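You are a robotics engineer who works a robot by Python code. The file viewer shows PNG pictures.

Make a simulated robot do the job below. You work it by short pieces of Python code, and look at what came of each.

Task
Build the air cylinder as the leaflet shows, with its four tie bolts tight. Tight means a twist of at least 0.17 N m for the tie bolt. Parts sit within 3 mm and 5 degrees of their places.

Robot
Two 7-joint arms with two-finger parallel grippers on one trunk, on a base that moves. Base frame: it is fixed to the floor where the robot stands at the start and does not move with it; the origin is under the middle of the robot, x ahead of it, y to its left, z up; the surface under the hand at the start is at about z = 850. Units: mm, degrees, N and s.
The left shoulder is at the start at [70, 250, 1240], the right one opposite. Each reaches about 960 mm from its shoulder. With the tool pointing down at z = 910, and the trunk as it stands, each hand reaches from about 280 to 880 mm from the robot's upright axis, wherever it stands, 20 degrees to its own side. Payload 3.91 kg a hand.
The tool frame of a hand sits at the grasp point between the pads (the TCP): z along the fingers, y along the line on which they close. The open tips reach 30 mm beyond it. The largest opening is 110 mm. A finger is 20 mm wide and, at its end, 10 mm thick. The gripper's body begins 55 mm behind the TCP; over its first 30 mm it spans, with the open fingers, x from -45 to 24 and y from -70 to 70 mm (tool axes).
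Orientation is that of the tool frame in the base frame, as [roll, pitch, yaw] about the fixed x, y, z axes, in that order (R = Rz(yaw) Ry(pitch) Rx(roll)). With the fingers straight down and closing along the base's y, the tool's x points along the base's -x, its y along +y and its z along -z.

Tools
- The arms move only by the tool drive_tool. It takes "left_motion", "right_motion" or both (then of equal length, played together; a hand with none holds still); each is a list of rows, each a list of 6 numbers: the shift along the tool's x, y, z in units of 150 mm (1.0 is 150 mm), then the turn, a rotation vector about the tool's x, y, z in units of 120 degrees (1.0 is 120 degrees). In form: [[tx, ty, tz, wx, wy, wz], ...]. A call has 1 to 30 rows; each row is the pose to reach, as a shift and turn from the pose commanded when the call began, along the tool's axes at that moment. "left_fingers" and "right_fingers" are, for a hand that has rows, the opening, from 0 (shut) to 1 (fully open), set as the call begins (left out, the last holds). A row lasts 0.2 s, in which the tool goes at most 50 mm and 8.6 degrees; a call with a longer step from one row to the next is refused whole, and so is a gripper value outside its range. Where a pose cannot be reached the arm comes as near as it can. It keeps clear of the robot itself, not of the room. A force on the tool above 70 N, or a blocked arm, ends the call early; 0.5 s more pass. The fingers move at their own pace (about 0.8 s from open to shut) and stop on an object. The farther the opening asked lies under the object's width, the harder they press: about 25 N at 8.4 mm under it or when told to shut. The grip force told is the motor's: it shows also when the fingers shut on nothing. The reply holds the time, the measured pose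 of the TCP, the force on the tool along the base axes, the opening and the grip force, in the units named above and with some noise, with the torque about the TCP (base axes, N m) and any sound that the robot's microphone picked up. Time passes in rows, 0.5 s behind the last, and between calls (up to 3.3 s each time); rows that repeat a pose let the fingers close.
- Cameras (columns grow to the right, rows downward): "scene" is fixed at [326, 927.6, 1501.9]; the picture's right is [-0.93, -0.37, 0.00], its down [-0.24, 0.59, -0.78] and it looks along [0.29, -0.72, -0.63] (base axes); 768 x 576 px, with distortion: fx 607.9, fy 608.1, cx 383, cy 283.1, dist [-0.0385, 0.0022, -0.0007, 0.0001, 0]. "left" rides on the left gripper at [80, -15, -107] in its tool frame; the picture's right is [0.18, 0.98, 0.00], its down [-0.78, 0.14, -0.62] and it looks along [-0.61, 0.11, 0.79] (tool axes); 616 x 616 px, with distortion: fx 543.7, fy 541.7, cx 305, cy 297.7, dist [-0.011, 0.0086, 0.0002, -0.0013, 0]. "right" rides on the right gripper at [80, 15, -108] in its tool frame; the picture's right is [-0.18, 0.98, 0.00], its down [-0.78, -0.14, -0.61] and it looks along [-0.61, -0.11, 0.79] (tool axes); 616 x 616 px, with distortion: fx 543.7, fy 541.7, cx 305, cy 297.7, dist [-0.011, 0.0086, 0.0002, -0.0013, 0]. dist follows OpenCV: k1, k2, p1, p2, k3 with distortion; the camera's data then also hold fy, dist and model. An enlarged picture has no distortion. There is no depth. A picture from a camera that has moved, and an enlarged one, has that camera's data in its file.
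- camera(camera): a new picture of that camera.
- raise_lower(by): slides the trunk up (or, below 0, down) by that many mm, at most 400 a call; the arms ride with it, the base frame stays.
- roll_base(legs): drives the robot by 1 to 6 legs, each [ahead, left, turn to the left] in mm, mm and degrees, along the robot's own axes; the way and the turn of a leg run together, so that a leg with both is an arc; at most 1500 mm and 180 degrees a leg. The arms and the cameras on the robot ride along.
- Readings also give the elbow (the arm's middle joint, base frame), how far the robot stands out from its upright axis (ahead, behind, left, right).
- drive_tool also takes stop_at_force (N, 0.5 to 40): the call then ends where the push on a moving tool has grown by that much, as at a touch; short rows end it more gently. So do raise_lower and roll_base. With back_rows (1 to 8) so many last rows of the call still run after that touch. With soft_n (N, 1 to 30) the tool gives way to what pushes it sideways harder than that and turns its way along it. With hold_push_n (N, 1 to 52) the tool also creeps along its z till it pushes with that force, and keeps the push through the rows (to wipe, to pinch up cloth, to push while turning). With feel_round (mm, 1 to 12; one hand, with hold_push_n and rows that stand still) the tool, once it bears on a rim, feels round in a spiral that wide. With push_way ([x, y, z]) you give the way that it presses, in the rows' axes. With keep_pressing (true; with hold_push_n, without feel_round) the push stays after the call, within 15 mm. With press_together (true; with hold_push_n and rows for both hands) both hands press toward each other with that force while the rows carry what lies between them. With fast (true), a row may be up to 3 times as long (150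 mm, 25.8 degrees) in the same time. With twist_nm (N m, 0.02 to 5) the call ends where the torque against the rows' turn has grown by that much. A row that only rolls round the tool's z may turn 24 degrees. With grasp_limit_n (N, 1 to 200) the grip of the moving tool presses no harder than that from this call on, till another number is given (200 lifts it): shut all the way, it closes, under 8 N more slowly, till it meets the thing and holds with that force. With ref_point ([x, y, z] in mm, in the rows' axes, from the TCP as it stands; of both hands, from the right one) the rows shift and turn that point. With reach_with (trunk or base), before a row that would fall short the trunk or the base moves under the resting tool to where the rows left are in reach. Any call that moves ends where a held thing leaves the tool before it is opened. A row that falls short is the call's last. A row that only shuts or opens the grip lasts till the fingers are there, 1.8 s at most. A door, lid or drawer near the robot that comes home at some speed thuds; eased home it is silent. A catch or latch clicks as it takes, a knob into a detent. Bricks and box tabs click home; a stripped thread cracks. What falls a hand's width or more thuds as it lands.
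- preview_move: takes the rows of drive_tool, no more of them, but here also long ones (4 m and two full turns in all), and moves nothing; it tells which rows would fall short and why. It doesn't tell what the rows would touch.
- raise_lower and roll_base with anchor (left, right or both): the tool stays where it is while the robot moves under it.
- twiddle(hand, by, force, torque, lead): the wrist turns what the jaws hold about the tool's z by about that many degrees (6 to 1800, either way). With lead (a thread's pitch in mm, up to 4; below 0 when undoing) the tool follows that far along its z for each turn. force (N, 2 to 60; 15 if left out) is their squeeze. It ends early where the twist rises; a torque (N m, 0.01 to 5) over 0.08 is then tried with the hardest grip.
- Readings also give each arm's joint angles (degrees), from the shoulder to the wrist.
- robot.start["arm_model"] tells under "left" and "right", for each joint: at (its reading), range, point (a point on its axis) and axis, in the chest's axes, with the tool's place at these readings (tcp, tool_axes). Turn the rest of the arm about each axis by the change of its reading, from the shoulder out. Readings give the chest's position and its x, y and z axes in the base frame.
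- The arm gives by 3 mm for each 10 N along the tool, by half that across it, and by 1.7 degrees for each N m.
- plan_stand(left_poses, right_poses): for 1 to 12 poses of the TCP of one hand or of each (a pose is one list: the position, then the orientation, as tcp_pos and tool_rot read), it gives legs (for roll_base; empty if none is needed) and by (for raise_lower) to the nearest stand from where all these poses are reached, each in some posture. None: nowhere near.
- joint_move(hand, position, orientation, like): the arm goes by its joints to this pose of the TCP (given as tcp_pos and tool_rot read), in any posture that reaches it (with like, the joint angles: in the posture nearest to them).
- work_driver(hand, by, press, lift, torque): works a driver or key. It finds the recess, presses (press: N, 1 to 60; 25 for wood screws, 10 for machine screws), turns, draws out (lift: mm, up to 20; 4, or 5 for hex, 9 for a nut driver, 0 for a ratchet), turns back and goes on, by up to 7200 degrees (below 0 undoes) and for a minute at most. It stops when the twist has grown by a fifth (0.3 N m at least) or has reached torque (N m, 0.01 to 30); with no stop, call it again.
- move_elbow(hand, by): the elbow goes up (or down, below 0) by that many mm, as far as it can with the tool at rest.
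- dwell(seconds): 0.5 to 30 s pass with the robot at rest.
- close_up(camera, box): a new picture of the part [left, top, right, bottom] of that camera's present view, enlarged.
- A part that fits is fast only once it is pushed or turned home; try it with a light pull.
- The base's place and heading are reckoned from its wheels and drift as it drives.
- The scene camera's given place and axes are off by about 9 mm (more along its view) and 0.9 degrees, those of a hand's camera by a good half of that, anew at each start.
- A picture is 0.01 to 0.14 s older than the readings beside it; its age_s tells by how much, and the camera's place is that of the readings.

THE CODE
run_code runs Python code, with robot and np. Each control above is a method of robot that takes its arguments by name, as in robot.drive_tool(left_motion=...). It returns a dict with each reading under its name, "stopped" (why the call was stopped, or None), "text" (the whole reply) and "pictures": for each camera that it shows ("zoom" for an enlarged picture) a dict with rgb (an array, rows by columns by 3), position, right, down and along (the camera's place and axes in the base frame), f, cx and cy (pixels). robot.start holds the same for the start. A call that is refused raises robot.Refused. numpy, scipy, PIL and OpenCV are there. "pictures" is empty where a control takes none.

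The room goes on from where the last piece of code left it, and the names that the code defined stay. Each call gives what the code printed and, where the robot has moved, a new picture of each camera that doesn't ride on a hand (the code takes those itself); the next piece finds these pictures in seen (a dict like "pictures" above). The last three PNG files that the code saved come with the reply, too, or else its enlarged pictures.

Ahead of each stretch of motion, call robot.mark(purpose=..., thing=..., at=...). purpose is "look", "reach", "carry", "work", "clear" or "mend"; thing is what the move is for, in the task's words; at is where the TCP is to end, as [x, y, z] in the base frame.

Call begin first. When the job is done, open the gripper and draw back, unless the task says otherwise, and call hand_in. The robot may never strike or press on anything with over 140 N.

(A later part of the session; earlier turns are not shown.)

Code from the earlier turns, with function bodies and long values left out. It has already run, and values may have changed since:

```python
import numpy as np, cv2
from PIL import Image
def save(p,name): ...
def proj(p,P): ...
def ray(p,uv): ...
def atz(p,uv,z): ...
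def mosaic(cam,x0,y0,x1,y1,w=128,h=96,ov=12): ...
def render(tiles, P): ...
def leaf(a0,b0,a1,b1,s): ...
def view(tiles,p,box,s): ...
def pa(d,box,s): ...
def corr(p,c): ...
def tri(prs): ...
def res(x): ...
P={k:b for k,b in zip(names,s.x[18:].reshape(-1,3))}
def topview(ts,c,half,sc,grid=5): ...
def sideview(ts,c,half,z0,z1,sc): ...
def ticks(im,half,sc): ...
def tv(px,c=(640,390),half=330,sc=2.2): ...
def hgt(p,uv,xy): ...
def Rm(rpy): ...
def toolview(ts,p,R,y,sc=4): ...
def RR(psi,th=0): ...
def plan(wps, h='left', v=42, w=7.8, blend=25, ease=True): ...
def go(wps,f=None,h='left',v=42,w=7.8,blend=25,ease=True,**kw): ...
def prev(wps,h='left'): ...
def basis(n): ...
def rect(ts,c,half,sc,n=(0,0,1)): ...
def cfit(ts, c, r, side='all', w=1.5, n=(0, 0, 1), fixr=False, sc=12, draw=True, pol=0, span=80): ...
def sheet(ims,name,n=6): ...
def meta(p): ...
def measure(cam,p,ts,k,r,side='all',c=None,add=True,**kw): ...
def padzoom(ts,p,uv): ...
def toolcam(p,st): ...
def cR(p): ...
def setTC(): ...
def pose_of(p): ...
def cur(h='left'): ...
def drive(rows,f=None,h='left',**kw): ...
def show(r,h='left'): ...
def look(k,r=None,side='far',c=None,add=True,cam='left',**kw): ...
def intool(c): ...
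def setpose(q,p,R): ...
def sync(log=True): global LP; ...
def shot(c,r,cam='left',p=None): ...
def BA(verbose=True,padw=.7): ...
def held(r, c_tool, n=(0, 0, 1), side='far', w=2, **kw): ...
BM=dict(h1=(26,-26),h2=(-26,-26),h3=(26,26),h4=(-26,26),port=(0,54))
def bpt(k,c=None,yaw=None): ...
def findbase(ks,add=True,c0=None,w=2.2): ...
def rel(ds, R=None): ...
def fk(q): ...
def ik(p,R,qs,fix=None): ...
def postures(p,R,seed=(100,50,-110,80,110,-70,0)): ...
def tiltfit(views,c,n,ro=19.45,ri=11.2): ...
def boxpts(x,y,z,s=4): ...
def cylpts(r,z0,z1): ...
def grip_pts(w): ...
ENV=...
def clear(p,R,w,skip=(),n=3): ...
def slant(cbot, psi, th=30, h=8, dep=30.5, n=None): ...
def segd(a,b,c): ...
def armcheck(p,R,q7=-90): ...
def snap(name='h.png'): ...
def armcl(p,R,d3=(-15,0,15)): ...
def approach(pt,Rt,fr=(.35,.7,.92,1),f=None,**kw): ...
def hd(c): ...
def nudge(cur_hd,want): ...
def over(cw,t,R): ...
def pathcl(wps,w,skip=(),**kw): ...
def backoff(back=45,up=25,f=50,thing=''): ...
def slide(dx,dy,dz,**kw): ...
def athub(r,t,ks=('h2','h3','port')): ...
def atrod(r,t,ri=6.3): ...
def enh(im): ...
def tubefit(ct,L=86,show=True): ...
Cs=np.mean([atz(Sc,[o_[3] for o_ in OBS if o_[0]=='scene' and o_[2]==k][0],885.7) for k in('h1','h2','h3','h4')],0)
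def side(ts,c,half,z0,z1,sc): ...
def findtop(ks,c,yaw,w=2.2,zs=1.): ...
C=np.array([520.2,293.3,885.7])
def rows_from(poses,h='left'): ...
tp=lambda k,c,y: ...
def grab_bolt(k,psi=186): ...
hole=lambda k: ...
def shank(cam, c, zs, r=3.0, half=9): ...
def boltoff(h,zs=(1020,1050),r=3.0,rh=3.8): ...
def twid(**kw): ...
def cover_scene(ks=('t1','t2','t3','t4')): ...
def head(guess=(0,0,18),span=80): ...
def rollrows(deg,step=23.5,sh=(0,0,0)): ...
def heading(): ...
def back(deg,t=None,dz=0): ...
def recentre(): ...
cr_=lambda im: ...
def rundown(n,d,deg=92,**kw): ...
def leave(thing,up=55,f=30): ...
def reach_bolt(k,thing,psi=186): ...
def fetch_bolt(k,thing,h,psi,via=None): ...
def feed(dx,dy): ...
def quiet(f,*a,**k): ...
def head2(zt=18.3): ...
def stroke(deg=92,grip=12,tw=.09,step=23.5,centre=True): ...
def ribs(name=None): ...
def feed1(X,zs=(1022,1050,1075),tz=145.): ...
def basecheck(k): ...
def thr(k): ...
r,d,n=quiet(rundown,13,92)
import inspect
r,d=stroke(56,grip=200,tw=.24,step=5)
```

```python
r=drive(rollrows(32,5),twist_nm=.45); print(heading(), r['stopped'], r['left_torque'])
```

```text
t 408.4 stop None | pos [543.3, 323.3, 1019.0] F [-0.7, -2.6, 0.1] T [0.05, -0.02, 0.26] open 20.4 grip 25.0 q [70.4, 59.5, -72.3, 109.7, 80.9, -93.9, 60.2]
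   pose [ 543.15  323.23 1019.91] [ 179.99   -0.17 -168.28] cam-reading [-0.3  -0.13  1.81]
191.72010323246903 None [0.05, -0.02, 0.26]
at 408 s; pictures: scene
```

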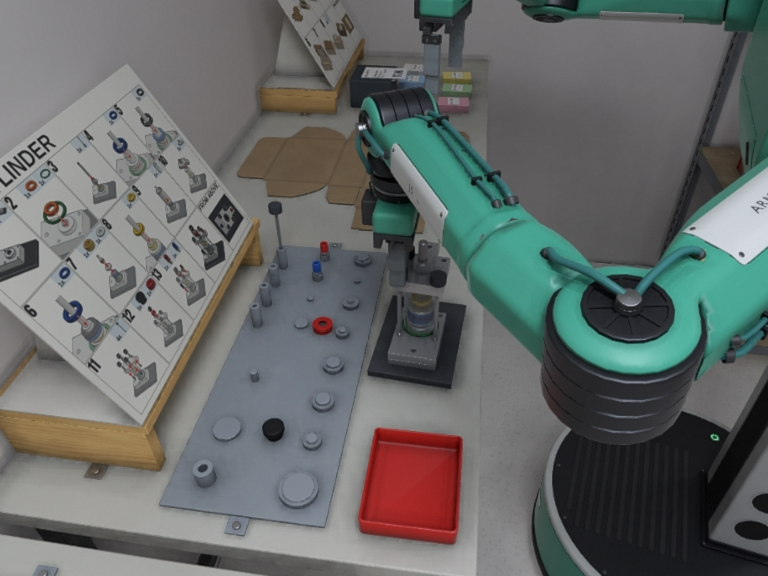

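```python
leave('tie bolt 3')
a=reach_bolt('b1','tie bolt 4')
if a is not None: sheet([a],'a.png')
```

```text
t 409.8 stop None | pos [543.4, 321.8, 1074.9] F [-0.5, -0.6, 0.2] T [-0.04, 0.01, 0.0] open 30.9 grip 0.0 q [74.8, 59.1, -69.4, 110.5, 84.6, -100.0, 61.2]
   pose [ 542.73  322.15 1075.07] [ 179.49    0.17 -168.36] cam-reading [-1.33  0.7   0.34]
room [(20.8, 'rod', 0), (21.1, 'b1', 26)] of 27
t 412.1 stop None | pos [802.7, 204.6, 1028.4] F [-0.1, 0.1, 0.0] T [-0.01, 0.0, -0.01] open 35.6 grip 0.1 q [81.8, 16.7, -74.8, 43.8, 75.5, -93.0, 31.6]
   pose [ 802.21  204.67 1029.28] [-179.81   -0.25 -174.04] cam-reading [-0.97  0.14  1.75]
left b1 [800.83 204.82 980.9 ] r 11.02 inl 0.93
b1 head [800.99 204.86 981.07]
[800.83 204.82 980.9 ] [454.1, 349.0, 1207.7]
at 412 s; pictures: scene, a.png
```

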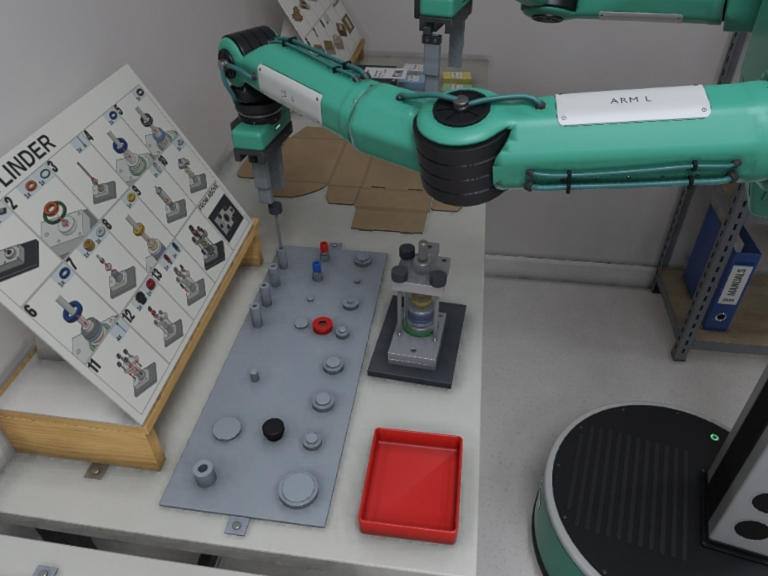

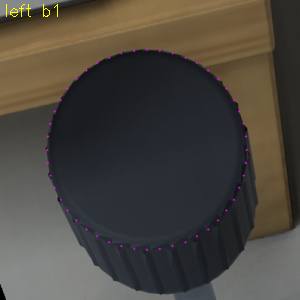

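```python
h2=cover_scene(('t3',))['t3']; print(h2, BM, Cs)
print(armcl(P['b1']+[0,0,18],RR(186)))
print(armcl(np.r_[h2[:2],1021],RR(188)), armcl(np.r_[h2[:2],1021],RR(280)))
print(clear(np.r_[h2[:2],1021],RR(188),29), clear(np.r_[h2[:2],1021],RR(280),29))
print(ENV)
ts=shot(np.r_[C[:2],950],90,'scene'); save(ts[0]['rgb'],'a.png') if False else None
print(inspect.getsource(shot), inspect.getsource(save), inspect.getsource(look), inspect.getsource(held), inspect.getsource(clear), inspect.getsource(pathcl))
```

```text
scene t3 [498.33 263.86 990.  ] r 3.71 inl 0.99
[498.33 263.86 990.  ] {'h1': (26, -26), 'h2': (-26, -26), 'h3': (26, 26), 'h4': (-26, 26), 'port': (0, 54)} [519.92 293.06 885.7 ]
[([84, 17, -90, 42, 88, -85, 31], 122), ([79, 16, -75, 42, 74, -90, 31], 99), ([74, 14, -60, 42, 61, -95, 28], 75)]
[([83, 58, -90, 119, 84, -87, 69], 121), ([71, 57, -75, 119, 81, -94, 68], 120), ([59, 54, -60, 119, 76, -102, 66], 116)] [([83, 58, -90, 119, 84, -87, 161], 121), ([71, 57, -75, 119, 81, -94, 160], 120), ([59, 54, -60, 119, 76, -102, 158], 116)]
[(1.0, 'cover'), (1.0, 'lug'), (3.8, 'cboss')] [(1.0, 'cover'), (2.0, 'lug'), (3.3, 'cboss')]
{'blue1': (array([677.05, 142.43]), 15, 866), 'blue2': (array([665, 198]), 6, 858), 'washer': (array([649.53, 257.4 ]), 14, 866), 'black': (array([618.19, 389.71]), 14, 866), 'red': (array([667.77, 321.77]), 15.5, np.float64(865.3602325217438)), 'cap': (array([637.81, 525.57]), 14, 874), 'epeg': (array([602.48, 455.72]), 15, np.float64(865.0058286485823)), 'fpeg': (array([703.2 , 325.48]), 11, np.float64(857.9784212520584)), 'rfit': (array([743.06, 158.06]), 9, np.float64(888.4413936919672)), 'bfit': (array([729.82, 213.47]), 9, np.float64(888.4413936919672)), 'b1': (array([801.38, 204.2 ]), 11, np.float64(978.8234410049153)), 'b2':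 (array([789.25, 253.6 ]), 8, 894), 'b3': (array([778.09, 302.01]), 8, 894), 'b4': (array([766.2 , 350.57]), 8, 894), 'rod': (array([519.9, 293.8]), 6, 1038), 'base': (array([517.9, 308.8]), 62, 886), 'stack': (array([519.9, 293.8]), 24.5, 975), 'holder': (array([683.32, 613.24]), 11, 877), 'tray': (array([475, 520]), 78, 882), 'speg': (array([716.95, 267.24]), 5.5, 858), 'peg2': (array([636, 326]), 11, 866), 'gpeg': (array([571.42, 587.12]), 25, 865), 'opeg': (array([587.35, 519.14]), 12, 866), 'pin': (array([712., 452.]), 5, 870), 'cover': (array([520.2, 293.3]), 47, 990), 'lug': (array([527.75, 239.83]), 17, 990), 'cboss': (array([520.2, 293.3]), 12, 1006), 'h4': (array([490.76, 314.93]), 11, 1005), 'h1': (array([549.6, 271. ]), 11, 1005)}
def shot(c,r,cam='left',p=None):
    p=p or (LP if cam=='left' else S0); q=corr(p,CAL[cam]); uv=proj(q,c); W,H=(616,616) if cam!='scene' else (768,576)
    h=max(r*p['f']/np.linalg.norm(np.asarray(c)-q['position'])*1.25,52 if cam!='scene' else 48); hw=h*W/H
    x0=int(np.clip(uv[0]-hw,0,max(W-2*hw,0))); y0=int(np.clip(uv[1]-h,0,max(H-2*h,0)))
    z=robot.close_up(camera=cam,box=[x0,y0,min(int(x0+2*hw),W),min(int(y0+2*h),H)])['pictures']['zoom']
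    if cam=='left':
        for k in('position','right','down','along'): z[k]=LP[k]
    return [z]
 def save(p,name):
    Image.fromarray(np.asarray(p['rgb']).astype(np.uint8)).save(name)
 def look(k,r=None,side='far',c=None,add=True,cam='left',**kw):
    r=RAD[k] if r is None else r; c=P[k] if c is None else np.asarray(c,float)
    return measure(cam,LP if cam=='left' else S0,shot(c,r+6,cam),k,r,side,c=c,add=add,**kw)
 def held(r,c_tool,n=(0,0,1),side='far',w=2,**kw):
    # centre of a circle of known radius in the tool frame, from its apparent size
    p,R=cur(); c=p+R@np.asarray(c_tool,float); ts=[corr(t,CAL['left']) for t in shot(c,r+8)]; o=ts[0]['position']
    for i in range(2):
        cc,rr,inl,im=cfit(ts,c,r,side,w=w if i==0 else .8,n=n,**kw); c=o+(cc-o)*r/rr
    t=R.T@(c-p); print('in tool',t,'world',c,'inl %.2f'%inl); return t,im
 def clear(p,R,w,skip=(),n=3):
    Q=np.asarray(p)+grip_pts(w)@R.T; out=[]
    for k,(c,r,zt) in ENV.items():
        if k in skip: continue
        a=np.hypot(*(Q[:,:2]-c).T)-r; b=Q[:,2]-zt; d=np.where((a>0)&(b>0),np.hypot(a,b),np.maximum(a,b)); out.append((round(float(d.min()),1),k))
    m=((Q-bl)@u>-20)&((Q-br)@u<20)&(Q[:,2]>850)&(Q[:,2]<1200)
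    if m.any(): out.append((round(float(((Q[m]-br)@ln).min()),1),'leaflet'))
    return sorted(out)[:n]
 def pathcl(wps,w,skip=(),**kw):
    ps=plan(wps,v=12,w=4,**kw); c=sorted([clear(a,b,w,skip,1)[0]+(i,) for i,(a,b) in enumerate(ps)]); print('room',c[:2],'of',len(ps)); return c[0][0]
at 412 s; pictures: 989_zoom.png, 990_zoom.png
```

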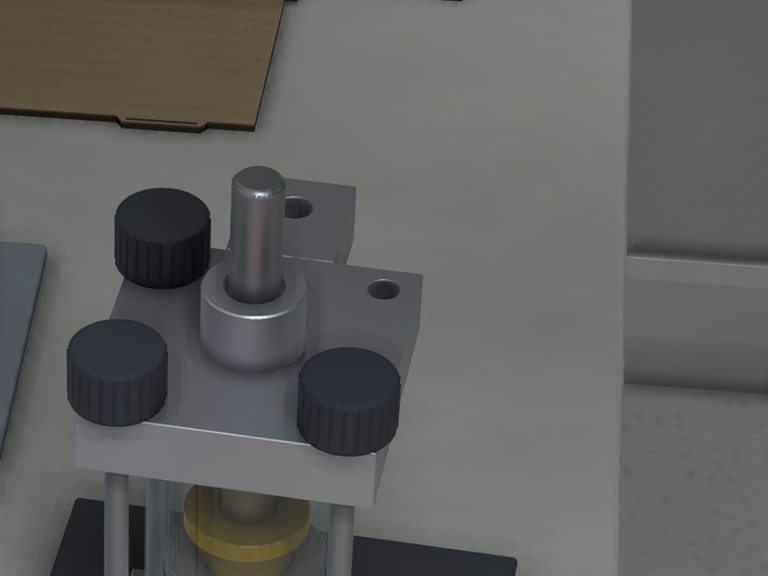

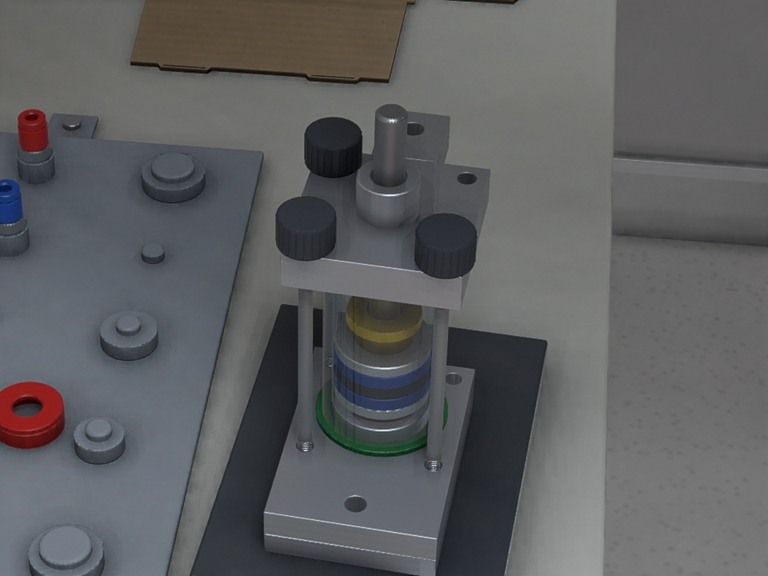

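```python
ENV['h3']=(np.array([542.7,322.8]),11,1005)
t=fetch_bolt('b1','tie bolt 4',h2,188,via=np.array([535.,245.]))
if t is not None:
    X=boltoff(h2,(1022,1050,1075),r=2.85)
```

```text
t 413.3 stop None | pos [800.2, 204.0, 998.7] F [0.2, 0.8, 0.3] T [-0.01, 0.03, 0.02] open 35.6 grip 0.0 q [79.4, 16.9, -74.8, 44.3, 74.1, -90.6, 31.9]
   pose [799.92 204.97 998.98] [-179.85    0.23 -174.01] cam-reading [-0.56  1.94  0.56]
in tool [-0.62  0.5  18.15] world [800.56 205.49 980.83] inl 0.97
head [-0.6   0.49 18.12]
t 414.8 stop None | pos [800.3, 206.4, 997.9] F [-1.0, -0.6, 0.6] T [-0.14, -0.06, -0.02] open 20.5 grip 24.8 q [79.3, 17.1, -74.7, 44.5, 74.2, -90.5, 31.8]
   pose [800.12 205.65 998.34] [-179.67    0.28 -174.05] cam-reading [-0.35 -1.5   0.87]
t 417.6 stop None | pos [499.0, 262.2, 1145.0] F [0.0, 0.7, -0.4] T [0.0, -0.05, 0.0] open 20.4 grip 24.9 q [80.1, 54.4, -65.2, 118.1, 92.8, -107.8, 70.7]
   pose [ 498.96  262.74 1145.55] [ 179.75   -0.4  -172.2 ] cam-reading [-0.08  1.08  1.1 ]
left hole [498.12 263.6  990.  ] r 3.93 inl 0.84
left [ 0.36 -0.93] [1.07 1.13 1.12]
scene hole [498.35 263.84 990.  ] r 3.72 inl 0.99
scene [-0.97 -0.26] [-0.48 -0.58 -0.58]
shank minus hole at (1022, 1050, 1075) [[ 0.73 -0.86]
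 [ 0.84 -0.89]
 [ 0.83 -0.88]]
at 418 s; pictures: scene, a.png
```

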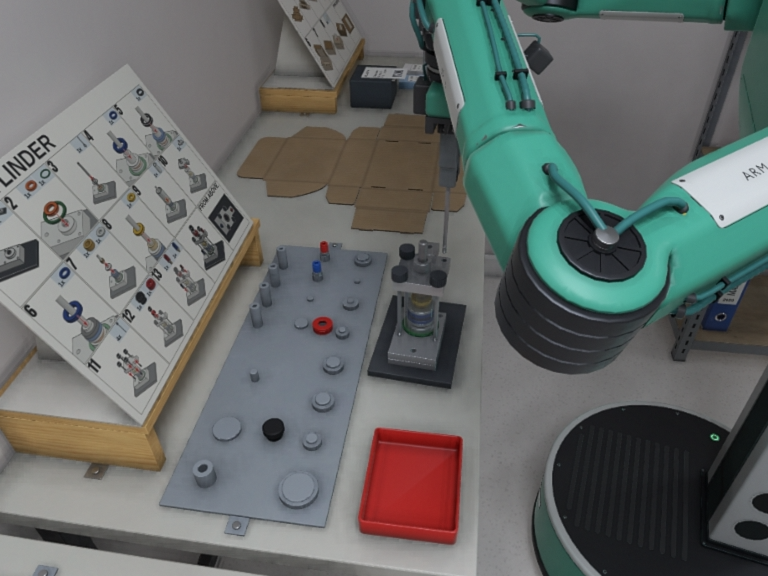

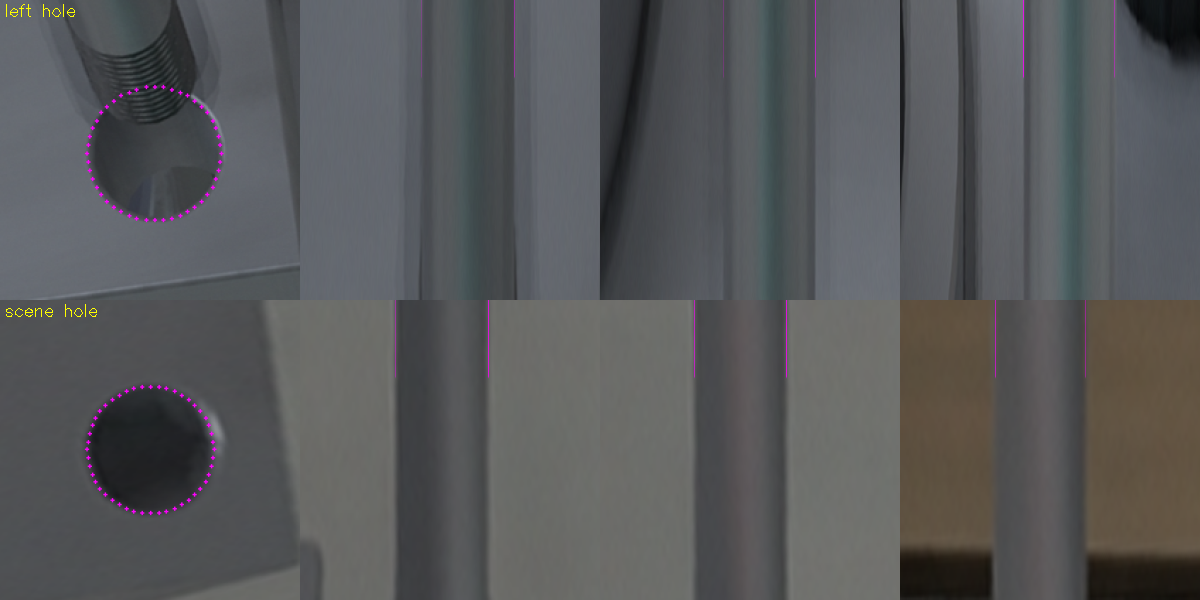

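```python
r=feed1(X,tz=146)
basecheck('h2')
```

```text
tip off [ 0.7  -0.86] lean deg [ 0.12 -0.01] tcp shift [-1.   0.9]
t 422.5 stop None | pos [497.4, 265.8, 1039.0] F [0.7, -0.8, -1.6] T [-0.04, -0.02, 0.04] open 20.4 grip 25.1 q [71.9, 56.6, -73.2, 119.1, 82.1, -96.3, 68.4]
   pose [ 497.77  265.34 1039.71] [ 179.87   -0.29 -172.23] cam-reading [ 0.73 -0.92  1.41]
tip 893.7071552249886
scene h2 [498.58 263.31 885.7 ] r 3.50 inl 0.84
scene [-0.97 -0.26] [-0.43 -1.98]
head [-1.83  0.1  19.38] r 10.93 inl 0.84 True
head at [ 499.46  265.72 1020.32]
at 422 s; pictures: scene, a.png
```

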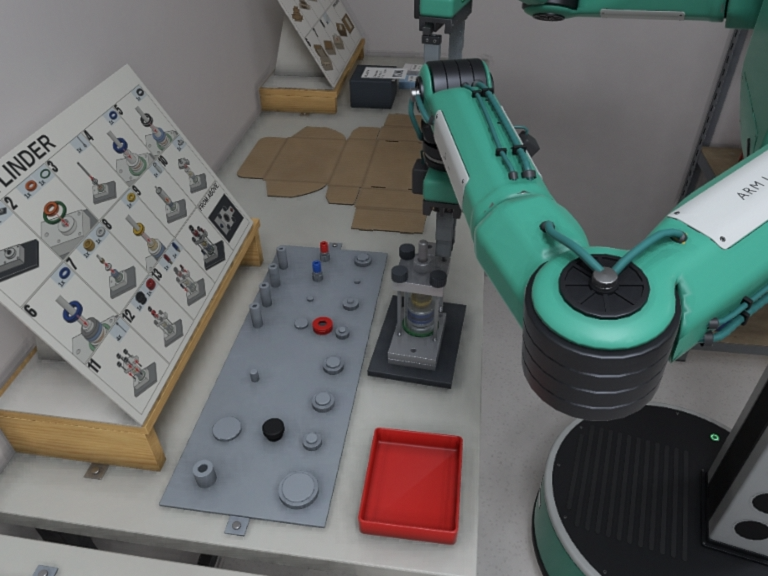

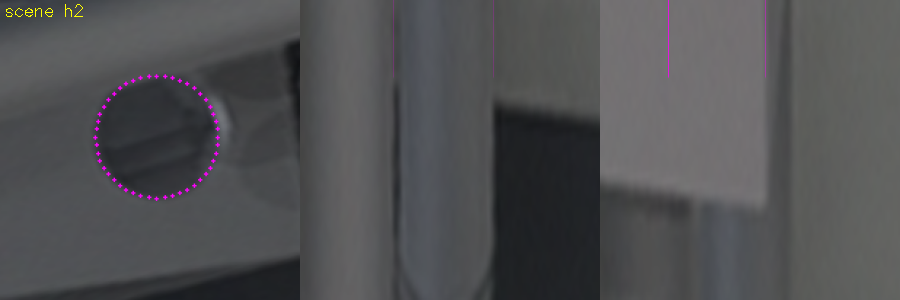

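```python
hb=np.array([498.5,263.4,885.7])
a,cc=look('h2',3.57,'all',c=hb,w=2,add=False,cam='left'); u_,m,i2=shank('left',cc,(908,925),2.85); print('left',u_,m)
z=shot(hb+[0,0,6],14,'left')[0]; z2=shot(hb+[0,0,6],14,'scene')[0]
save(z,'b.png'); save(z2,'c.png'); sheet([a]+i2,'a.png')
```

```text
left h2 [498.69 264.14 885.7 ] r 3.73 inl 0.72
left [ 0.32 -0.95] [ 5.75 -1.18]
at 422 s; pictures: b.png, c.png, a.png
```

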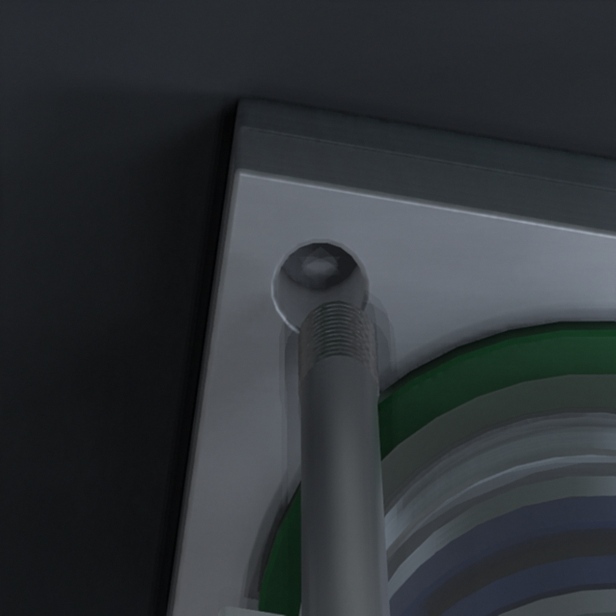

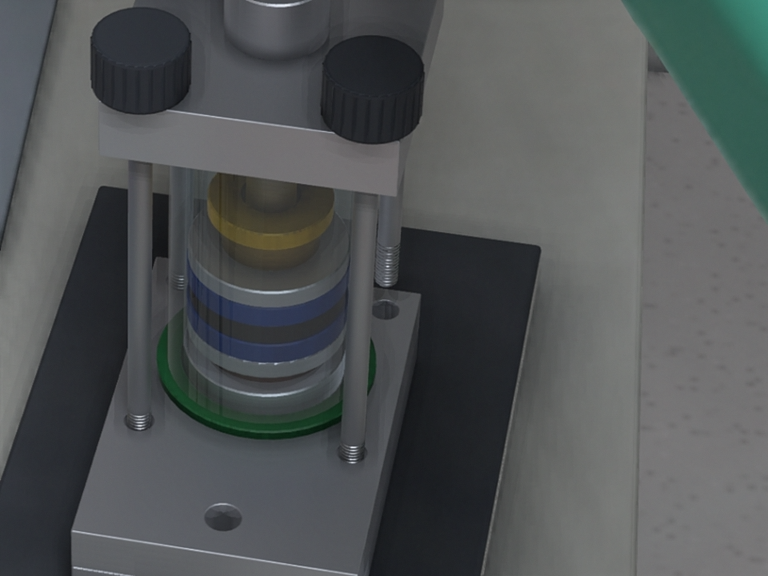

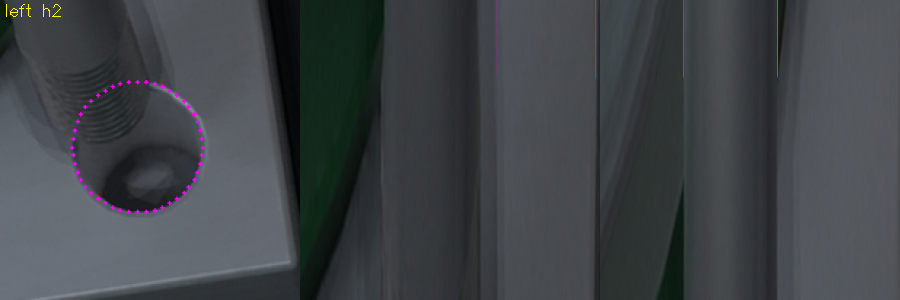

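```python
r=drive(rel([[-.1,-1.2,-1.5],[-.1,-1.2,-4],[-.1,-1.2,-8],[-.1,-1.2,-11],[-.1,-1.2,-13],[-.1,-1.2,-14.5]]),stop_at_force=4)
p,R=cur(); print('tip',p[2]-146)
Image.fromarray(thr('h2')).save('a.png'); z=shot(hb+[0,0,2],14,'left')[0]; save(z,'b.png')
```

```text
t 424.0 stop None | pos [498.7, 263.2, 1026.9] F [0.9, -0.2, -0.7] T [0.02, -0.02, 0.01] open 20.4 grip 24.9 q [70.6, 56.4, -73.9, 118.9, 80.5, -95.2, 68.4]
   pose [ 498.09  263.5  1026.46] [ 179.77   -0.22 -172.09] cam-reading [-1.22  0.6  -0.88]
tip 880.4602312888333
at 424 s; pictures: scene, a.png, b.png
```

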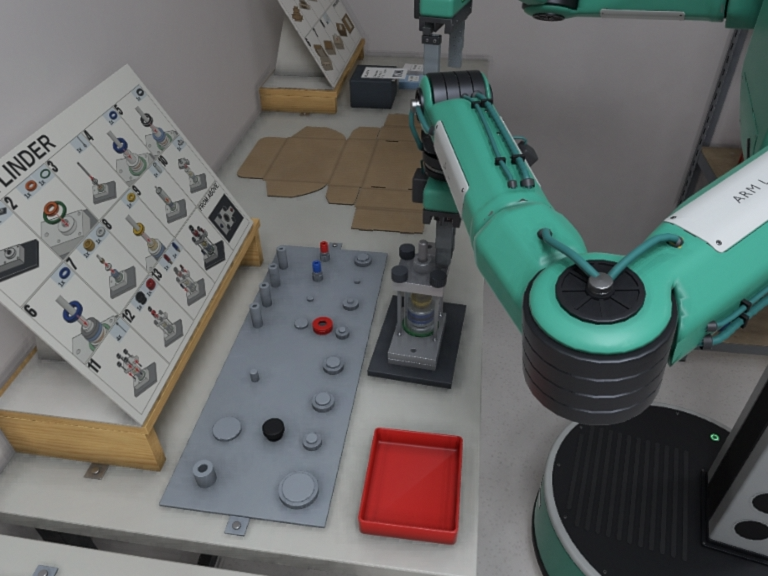

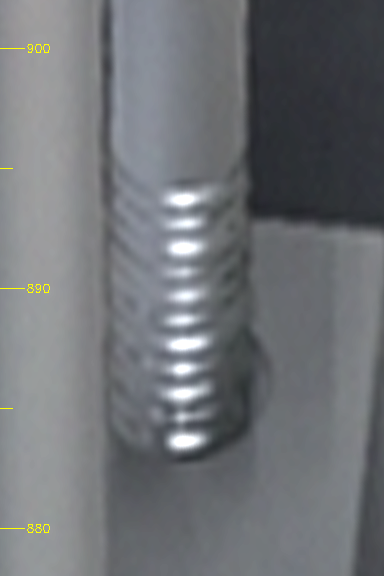

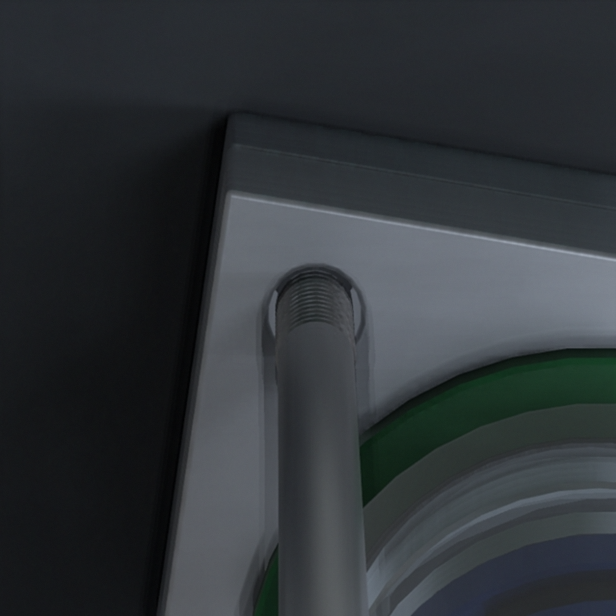

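```python
p,R=cur(); robot.mark(purpose='work',thing='tie bolt 4',at=[498.2,263.7,1021])
r,d,n=quiet(rundown,4,92); print(n,heading())
Image.fromarray(thr('h2')).save('a.png')
```

```text
t 427.6 stop None | pos [499.6, 264.0, 1024.0] F [2.6, -1.4, -0.1] T [0.06, -0.04, 0.03] open 21.0 grip 11.9
   turned 93
t 432.1 stop None | pos [497.7, 262.5, 1025.4] F [-1.6, 0.3, 0.2] T [0.03, -0.01, 0.01] open 21.1 grip 12.0
   turned 92
t 435.9 stop None | pos [498.4, 262.5, 1023.4] F [-2.6, 0.7, -0.1] T [0.04, -0.01, -0.04] open 20.9 grip 12.0
   turned 92
t 439.6 stop None | pos [499.7, 263.9, 1024.5] F [0.3, 4.2, 0.4] T [0.03, -0.08, 0.03] open 21.0 grip 11.8
   turned 92
4 187.95945297955595
at 440 s; pictures: scene, a.png
```

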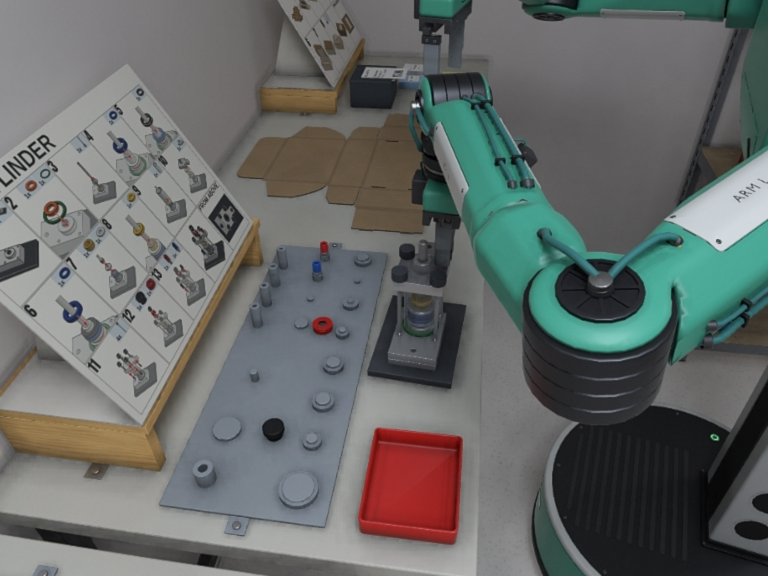

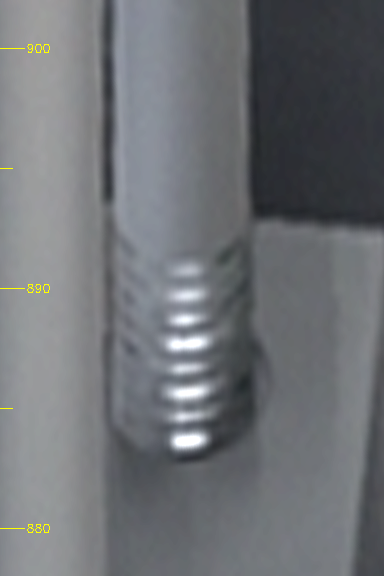

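```python
r,d,n=quiet(rundown,14,92); print(n,heading(),r['stopped'],r['left_torque'])
Image.fromarray(thr('h2')).save('a.png')
```

```text
t 443.6 stop None | pos [498.9, 263.1, 1022.6] F [-0.3, -1.5, 0.5] T [0.01, -0.02, -0.03] open 20.9 grip 11.7
   turned 93
t 447.4 stop None | pos [499.1, 264.6, 1024.1] F [-0.6, -2.2, 0.0] T [0.02, -0.03, 0.05] open 21.0 grip 12.5
   turned 92
t 451.2 stop None | pos [498.4, 263.3, 1021.7] F [0.7, 3.1, 1.9] T [0.08, -0.07, 0.01] open 21.0 grip 12.2
   turned 92
t 454.6 stop None | pos [499.6, 262.9, 1021.4] F [-0.5, -1.3, 0.5] T [0.05, 0.01, -0.01] open 21.2 grip 11.6
   turned 93
t 458.6 stop None | pos [499.5, 264.0, 1021.7] F [1.6, 1.1, -0.3] T [0.01, -0.01, -0.04] open 21.0 grip 11.8
   turned 92
t 462.9 stop None | pos [500.2, 263.8, 1022.2] F [-0.5, -2.0, 0.0] T [0.02, -0.03, 0.02] open 20.7 grip 11.6
   turned 92
t 466.9 stop None | pos [499.4, 264.1, 1021.6] F [-2.0, 1.6, 0.9] T [0.04, 0.01, 0.03] open 20.9 grip 13.0
   turned 92
t 470.5 stop None | pos [498.4, 263.8, 1021.4] F [2.6, 0.1, 0.6] T [0.0, -0.08, 0.01] open 20.5 grip 12.0
   turned 92
t 474.3 stop None | pos [498.9, 263.7, 1021.2] F [3.0, -0.7, 2.8] T [-0.06, -0.04, 0.01] open 20.7 grip 12.4
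   turned 93
t 478.0 stop None | pos [499.5, 263.9, 1019.4] F [2.9, -1.4, 0.1] T [-0.01, -0.03, 0.03] open 20.8 grip 11.9
   turned 93
t 482.1 stop stopped in row 6 (left hand): the torque grew by the amount asked; the commanded pose is now the measured one | pos [499.3, 264.1, 1020.2] F [2.6, -2.0, 0.7] T [-0.06, -0.08, -0
   > stopped in row 6 (left hand): the torque grew by the amount asked; the commanded pose is now the measured one
   turned 74
11 205.46490446374477 stopped in row 6 (left hand): the torque grew by the amount asked; the commanded pose is now the measured one [-0.06, -0.08, -0.06]
at 482 s; pictures: scene, a.png
```

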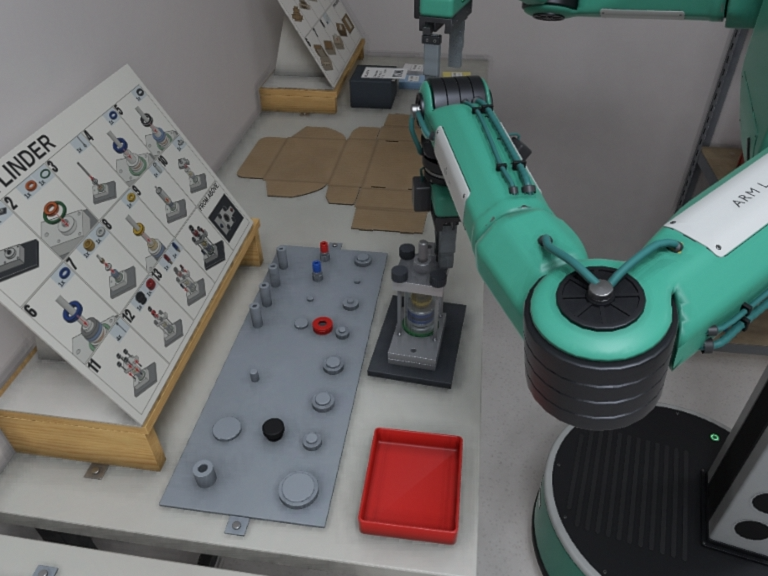

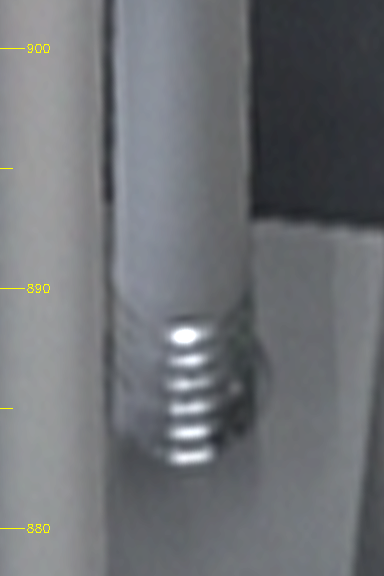

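```python
back(74); print(heading())
r,d=stroke(90,grip=200,tw=.3,step=8); print(heading(), r['stopped'], r['left_torque'])
```

```text
t 483.8 stop None | pos [498.3, 263.8, 1020.7] F [0.8, -0.5, -0.5] T [-0.02, 0.02, 0.0] open 28.3 grip 0.0 q [65.5, 55.6, -68.5, 119.0, 77.8, -97.4, 160.4]
   pose [ 498.61  264.21 1020.86] [-179.55    0.23  -79.68] cam-reading [0.63 0.82 0.33]
280.31723812242967
head [ 0.14  0.02 18.43] r 10.98 inl 0.99 True
t 488.3 stop None | pos [498.9, 264.1, 1019.5] F [-1.4, -1.3, -0.6] T [0.03, -0.03, 0.16] open 20.3 grip 25.6 q [68.7, 56.4, -73.0, 118.6, 79.0, -94.7, 70.5]
   pose [ 498.49  264.39 1019.58] [ 179.95    0.1  -169.67] cam-reading [-0.82  0.58  0.15]
   turned 90
190.3330463078223 None [0.03, -0.03, 0.16]
at 488 s; pictures: scene, 1105_zoom.png
```

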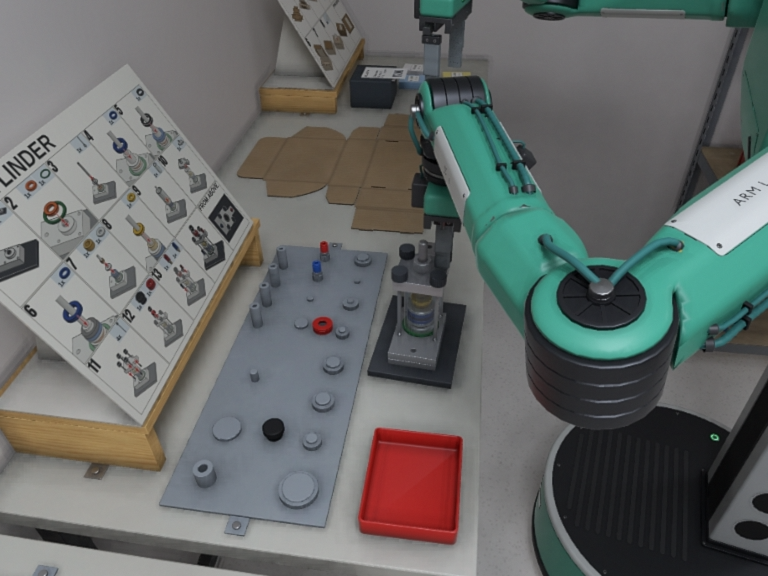

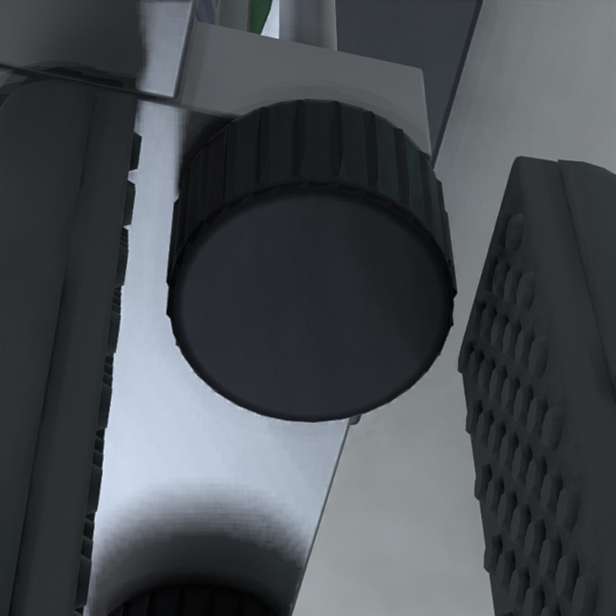

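```python
back(42); print(heading())
r,d=stroke(42,grip=200,tw=.45,step=6); print(heading(), r['stopped'], r['left_torque'])
```

```text
t 489.3 stop None | pos [498.5, 264.5, 1019.2] F [0.1, -0.6, -0.7] T [-0.02, 0.01, 0.0] open 29.5 grip 0.0 q [67.9, 56.2, -71.6, 118.8, 78.9, -95.6, 112.2]
   pose [ 499.07  264.65 1019.71] [-179.91    0.14 -127.96] cam-reading [1.13 0.31 1.02]
232.04162141609515
head [ 0.11 -0.28 17.72] r 11.10 inl 0.99 True
t 492.6 stop None | pos [498.4, 263.4, 1020.1] F [-2.0, 0.9, 0.2] T [-0.07, 0.01, 0.21] open 20.7 grip 25.2 q [69.2, 56.3, -73.4, 118.7, 79.3, -94.7, 70.8]
   pose [ 498.37  263.69 1020.16] [ 179.95   -0.04 -169.55] cam-reading [-0.07  0.58  0.11]
   turned 42
190.4477057797284 None [-0.07, 0.01, 0.21]
at 493 s; pictures: scene, 1111_zoom.png
```

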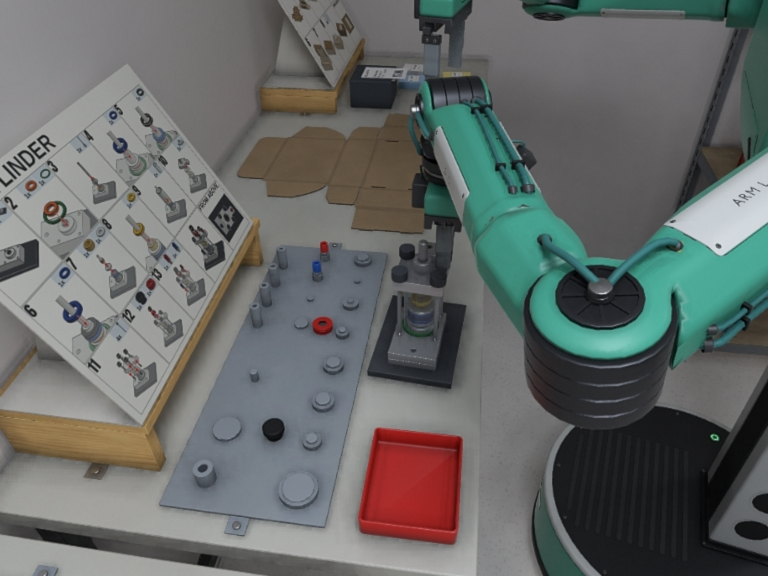

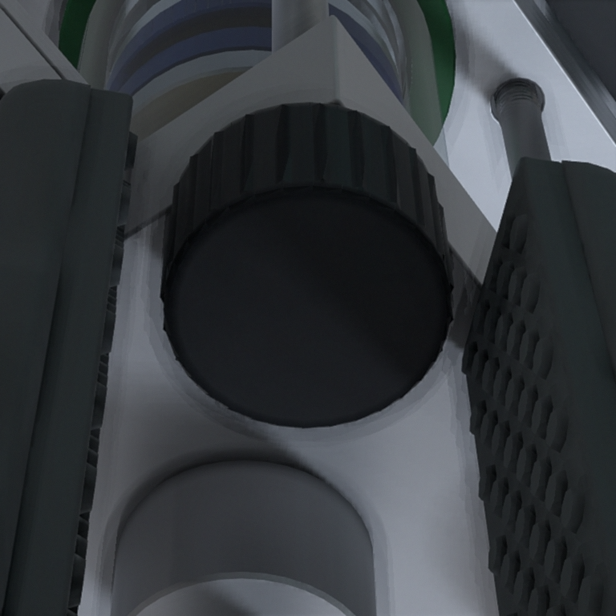

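```python
back(26); print(heading())
r,d=stroke(28,grip=200,tw=.45,step=5); print(heading(), r['stopped'], r['left_torque'])
print(r['text'][:900])
```

```text
t 493.9 stop None | pos [498.5, 263.3, 1020.3] F [-0.9, -1.2, -0.9] T [-0.02, 0.03, 0.01] open 29.6 grip 0.0 q [69.3, 56.3, -73.1, 118.8, 79.5, -95.0, 96.6]
   pose [ 499.08  263.5  1020.15] [ 179.92    0.02 -143.82] cam-reading [ 1.16  0.4  -0.3 ]
216.1780245212788
head [-0.42 -0.1  17.85] r 11.08 inl 0.97 True
t 496.3 stop None | pos [498.4, 264.4, 1020.7] F [-1.6, -0.7, 0.1] T [0.08, -0.01, 0.16] open 20.4 grip 25.6 q [69.8, 56.3, -73.7, 118.7, 79.5, -94.7, 68.6]
   pose [ 499.16  264.61 1020.47] [ 179.82    0.05 -171.74] cam-reading [ 1.52  0.42 -0.45]
   turned 28
188.26139264501234 None [0.08, -0.01, 0.16]
time: 496.3
left_tcp_pos: [498.4, 264.4, 1020.7]
left_tool_rot: [179.8, 0.1, -171.7]
left_wrist_force: [-1.6, -0.7, 0.1]
left_torque: [0.08, -0.01, 0.16]
left_opening: 20.4
left_grasp_force: 25.6
left_joint angles: [69.8, 56.3, -73.7, 118.7, 79.5, -94.7, 68.6]
left_elbow: [295.1, 571.8, 1185.6]
right_tcp_pos: [576.4, 37.3, 1187.3]
right_tool_rot: [-179.9, -0.1, 179.9]
right_wrist_force: [-0.3, 0.2, 1.3]
right_torque: [0.02, -0.01, 0.01]
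right_opening: 109.9
right_grasp_force: 0.1
right_joint angles: [83.6, 7.6, -63.9, 86.4, 81.2, -114.6, 75.4]
right_elbow: [467.5, -284.9, 1227.9]
left joints allow a turn about the tool's z of: [240.0, -100.0]
trunk travel left (down, up): [-700.0, 240.0]
robot x, y, heading: [0.1, 0.6, -0.0]
stands out: [625.0, 290.0, 651.0, 360.0]
chest position: [4.5, 2.3, 1262.5]
chest axes: [[1.0, 0.0002, -0.0038], [-0.0002, 1.0, -0.0014], [0.0038, 0.0014, 1.0]]
at 496 s; pictures: scene, 1117_zoom.png
```

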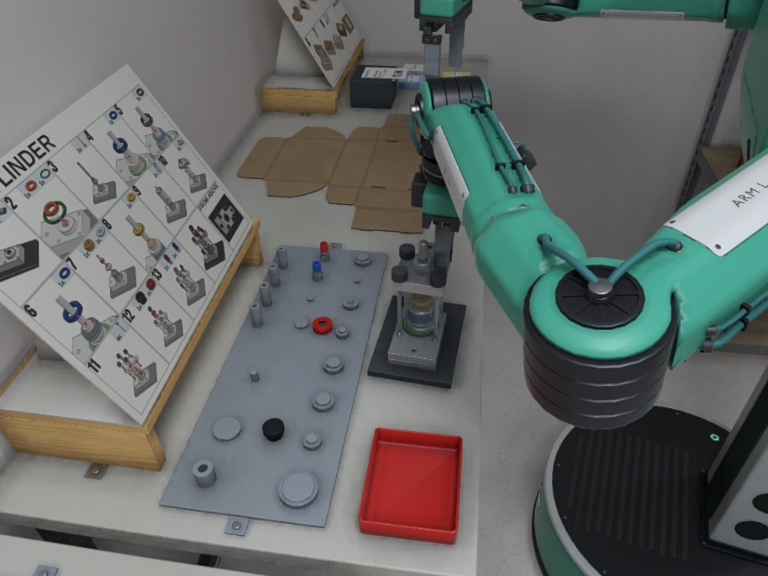

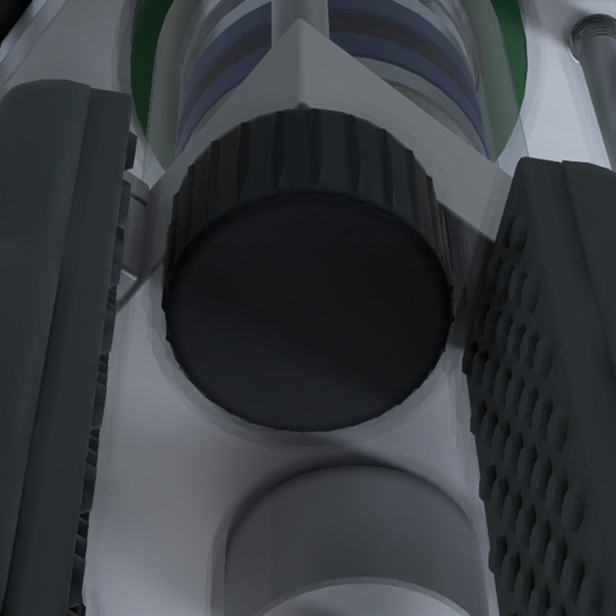

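```python
r=robot.camera(camera='left'); print([k for k in r.keys()]); print(r['text'][:400])
r=robot.dwell(seconds=0.5); print(r['text'][:600])
```

```text
['stopped', 'text', 'taken', 'pictures']
taken
time: 496.8
left_tcp_pos: [498.4, 264.4, 1020.7]
left_tool_rot: [179.8, 0.0, -171.8]
left_wrist_force: [-1.8, 0.8, 0.3]
left_mean force: [-2.32, 0.34, 0.14]
left_torque: [0.0, 0.06, 0.04]
left_opening: 20.3
left_grasp_force: 24.5
left_joint angles: [69.8, 56.3, -73.7, 118.6, 79.5, -94.7, 68.4]
left_elbow: [295.1, 571.8, 1185.6]
right_tcp_pos: [576.7, 37.1, 1187.1]
right_tool_rot: [-179.9, -0.1, 179.9]
right_wrist_force: [1.0, 0.4, 0.7]
right_mean force: [0.16, -0.2, 0.18]
right_torque: [-0.02, 0.01, -0.03]
right_opening: 109.9
right_grasp_force: 0.1
right_joint angles: [83.6, 7.6, -63.9, 86.4,
at 497 s; pictures: scene
```

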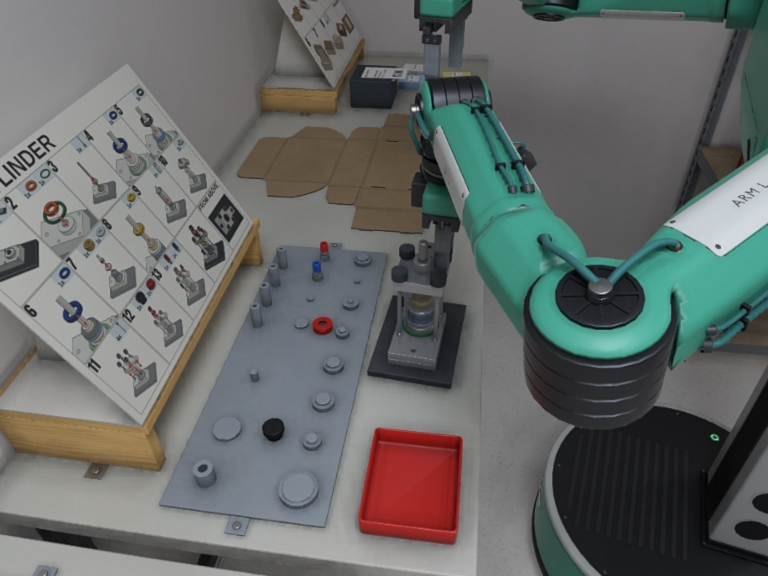

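```python
def portpos():
    a,cc=look('port',4.4,'all',c=[512.4,346.3,885.7],w=2,add=False,cam='scene'); return cc
portpos(); h0=heading()
r=drive(rollrows(9,3),twist_nm=.23); print(h0-heading(), r['stopped'], r['left_torque'])
portpos()
Image.fromarray(thr('h2')).save('a.png')
```

```text
scene port [512.47 346.33 885.7 ] r 4.35 inl 1.00
t 498.0 stop None | pos [498.6, 264.3, 1020.8] F [2.6, -1.4, -0.6] T [0.01, 0.02, 0.23] open 20.5 grip 24.6 q [69.9, 56.5, -73.8, 118.9, 79.6, -94.5, 59.9]
   pose [ 498.89  263.88 1020.63] [179.95   0.19 179.53] cam-reading [ 0.57 -0.85 -0.35]
8.72686455281908 None [0.01, 0.02, 0.23]
scene port [512.47 346.33 885.7 ] r 4.35 inl 1.00
at 498 s; pictures: scene, a.png
```

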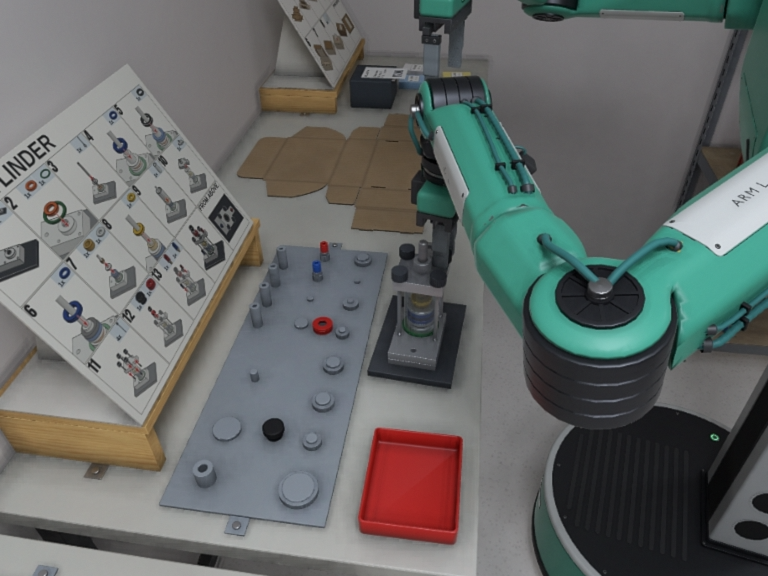

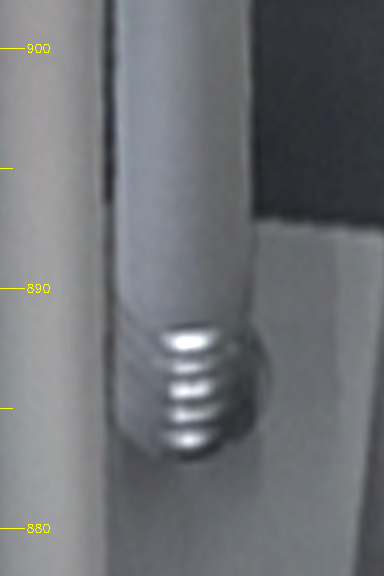

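```python
ENV['h2']=(np.array([498.6,264.]),11,1005)
a,c4=look('h4',11,'far',c=[490.7,315.3,1004],w=1.5,add=False,cam='scene',span=88)
p,R=cur(); t4=np.array([490.8,315.2,1021.5])
wps=[(p+[0,0,24],RR(186)),(t4+[0,0,24],RR(188)),(t4+[0,0,8],RR(188))]
pathcl(wps,26,skip=('cover','lug','h2','h4'),blend=7)
robot.mark(purpose='clear',thing='tie bolt 4',at=list(p+[0,0,24]))
r=drive(rel([[0,0,0],[0,0,0],[0,0,8],[0,0,22]]),f=26)
robot.mark(purpose='reach',thing='tie bolt 1',at=list(t4))
p,R=cur(); go([(p+[-1,6,4],RR(183)),(t4+[0,-4,25],RR(188)),(t4+[0,0,18],RR(188))],f=30,blend=7)
t,ok,im=head2(36); sheet([im,a],'a.png'); p,R=cur(); print(p+R@t)
```

```text
scene h4 [ 491.05  315.25 1004.  ] r 10.85 inl 0.95
room [(1.1, 'cboss', 0), (3.5, 'cboss', 1)] of 9
t 499.4 stop None | pos [499.0, 263.0, 1041.7] F [0.5, 0.0, -0.7] T [0.0, 0.02, 0.02] open 25.7 grip 0.0 q [71.8, 56.3, -72.5, 119.1, 81.9, -97.1, 59.7]
   pose [ 498.59  263.74 1041.92] [179.55  -0.11 178.88] cam-reading [-0.82  1.47  0.45]
t 500.5 stop None | pos [492.8, 314.5, 1039.3] F [0.1, -0.7, 0.8] T [0.02, 0.0, 0.0] open 30.4 grip 0.1 q [70.8, 64.0, -72.1, 119.5, 82.9, -94.1, 61.6]
   pose [ 492.4   315.02 1039.35] [-179.67    0.03 -172.31] cam-reading [-0.8   1.05  0.09]
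head [ 1.35 -0.19 36.31] r 10.95 inl 0.95 True
[ 491.13  314.46 1003.04]
at 500 s; pictures: scene, a.png
```

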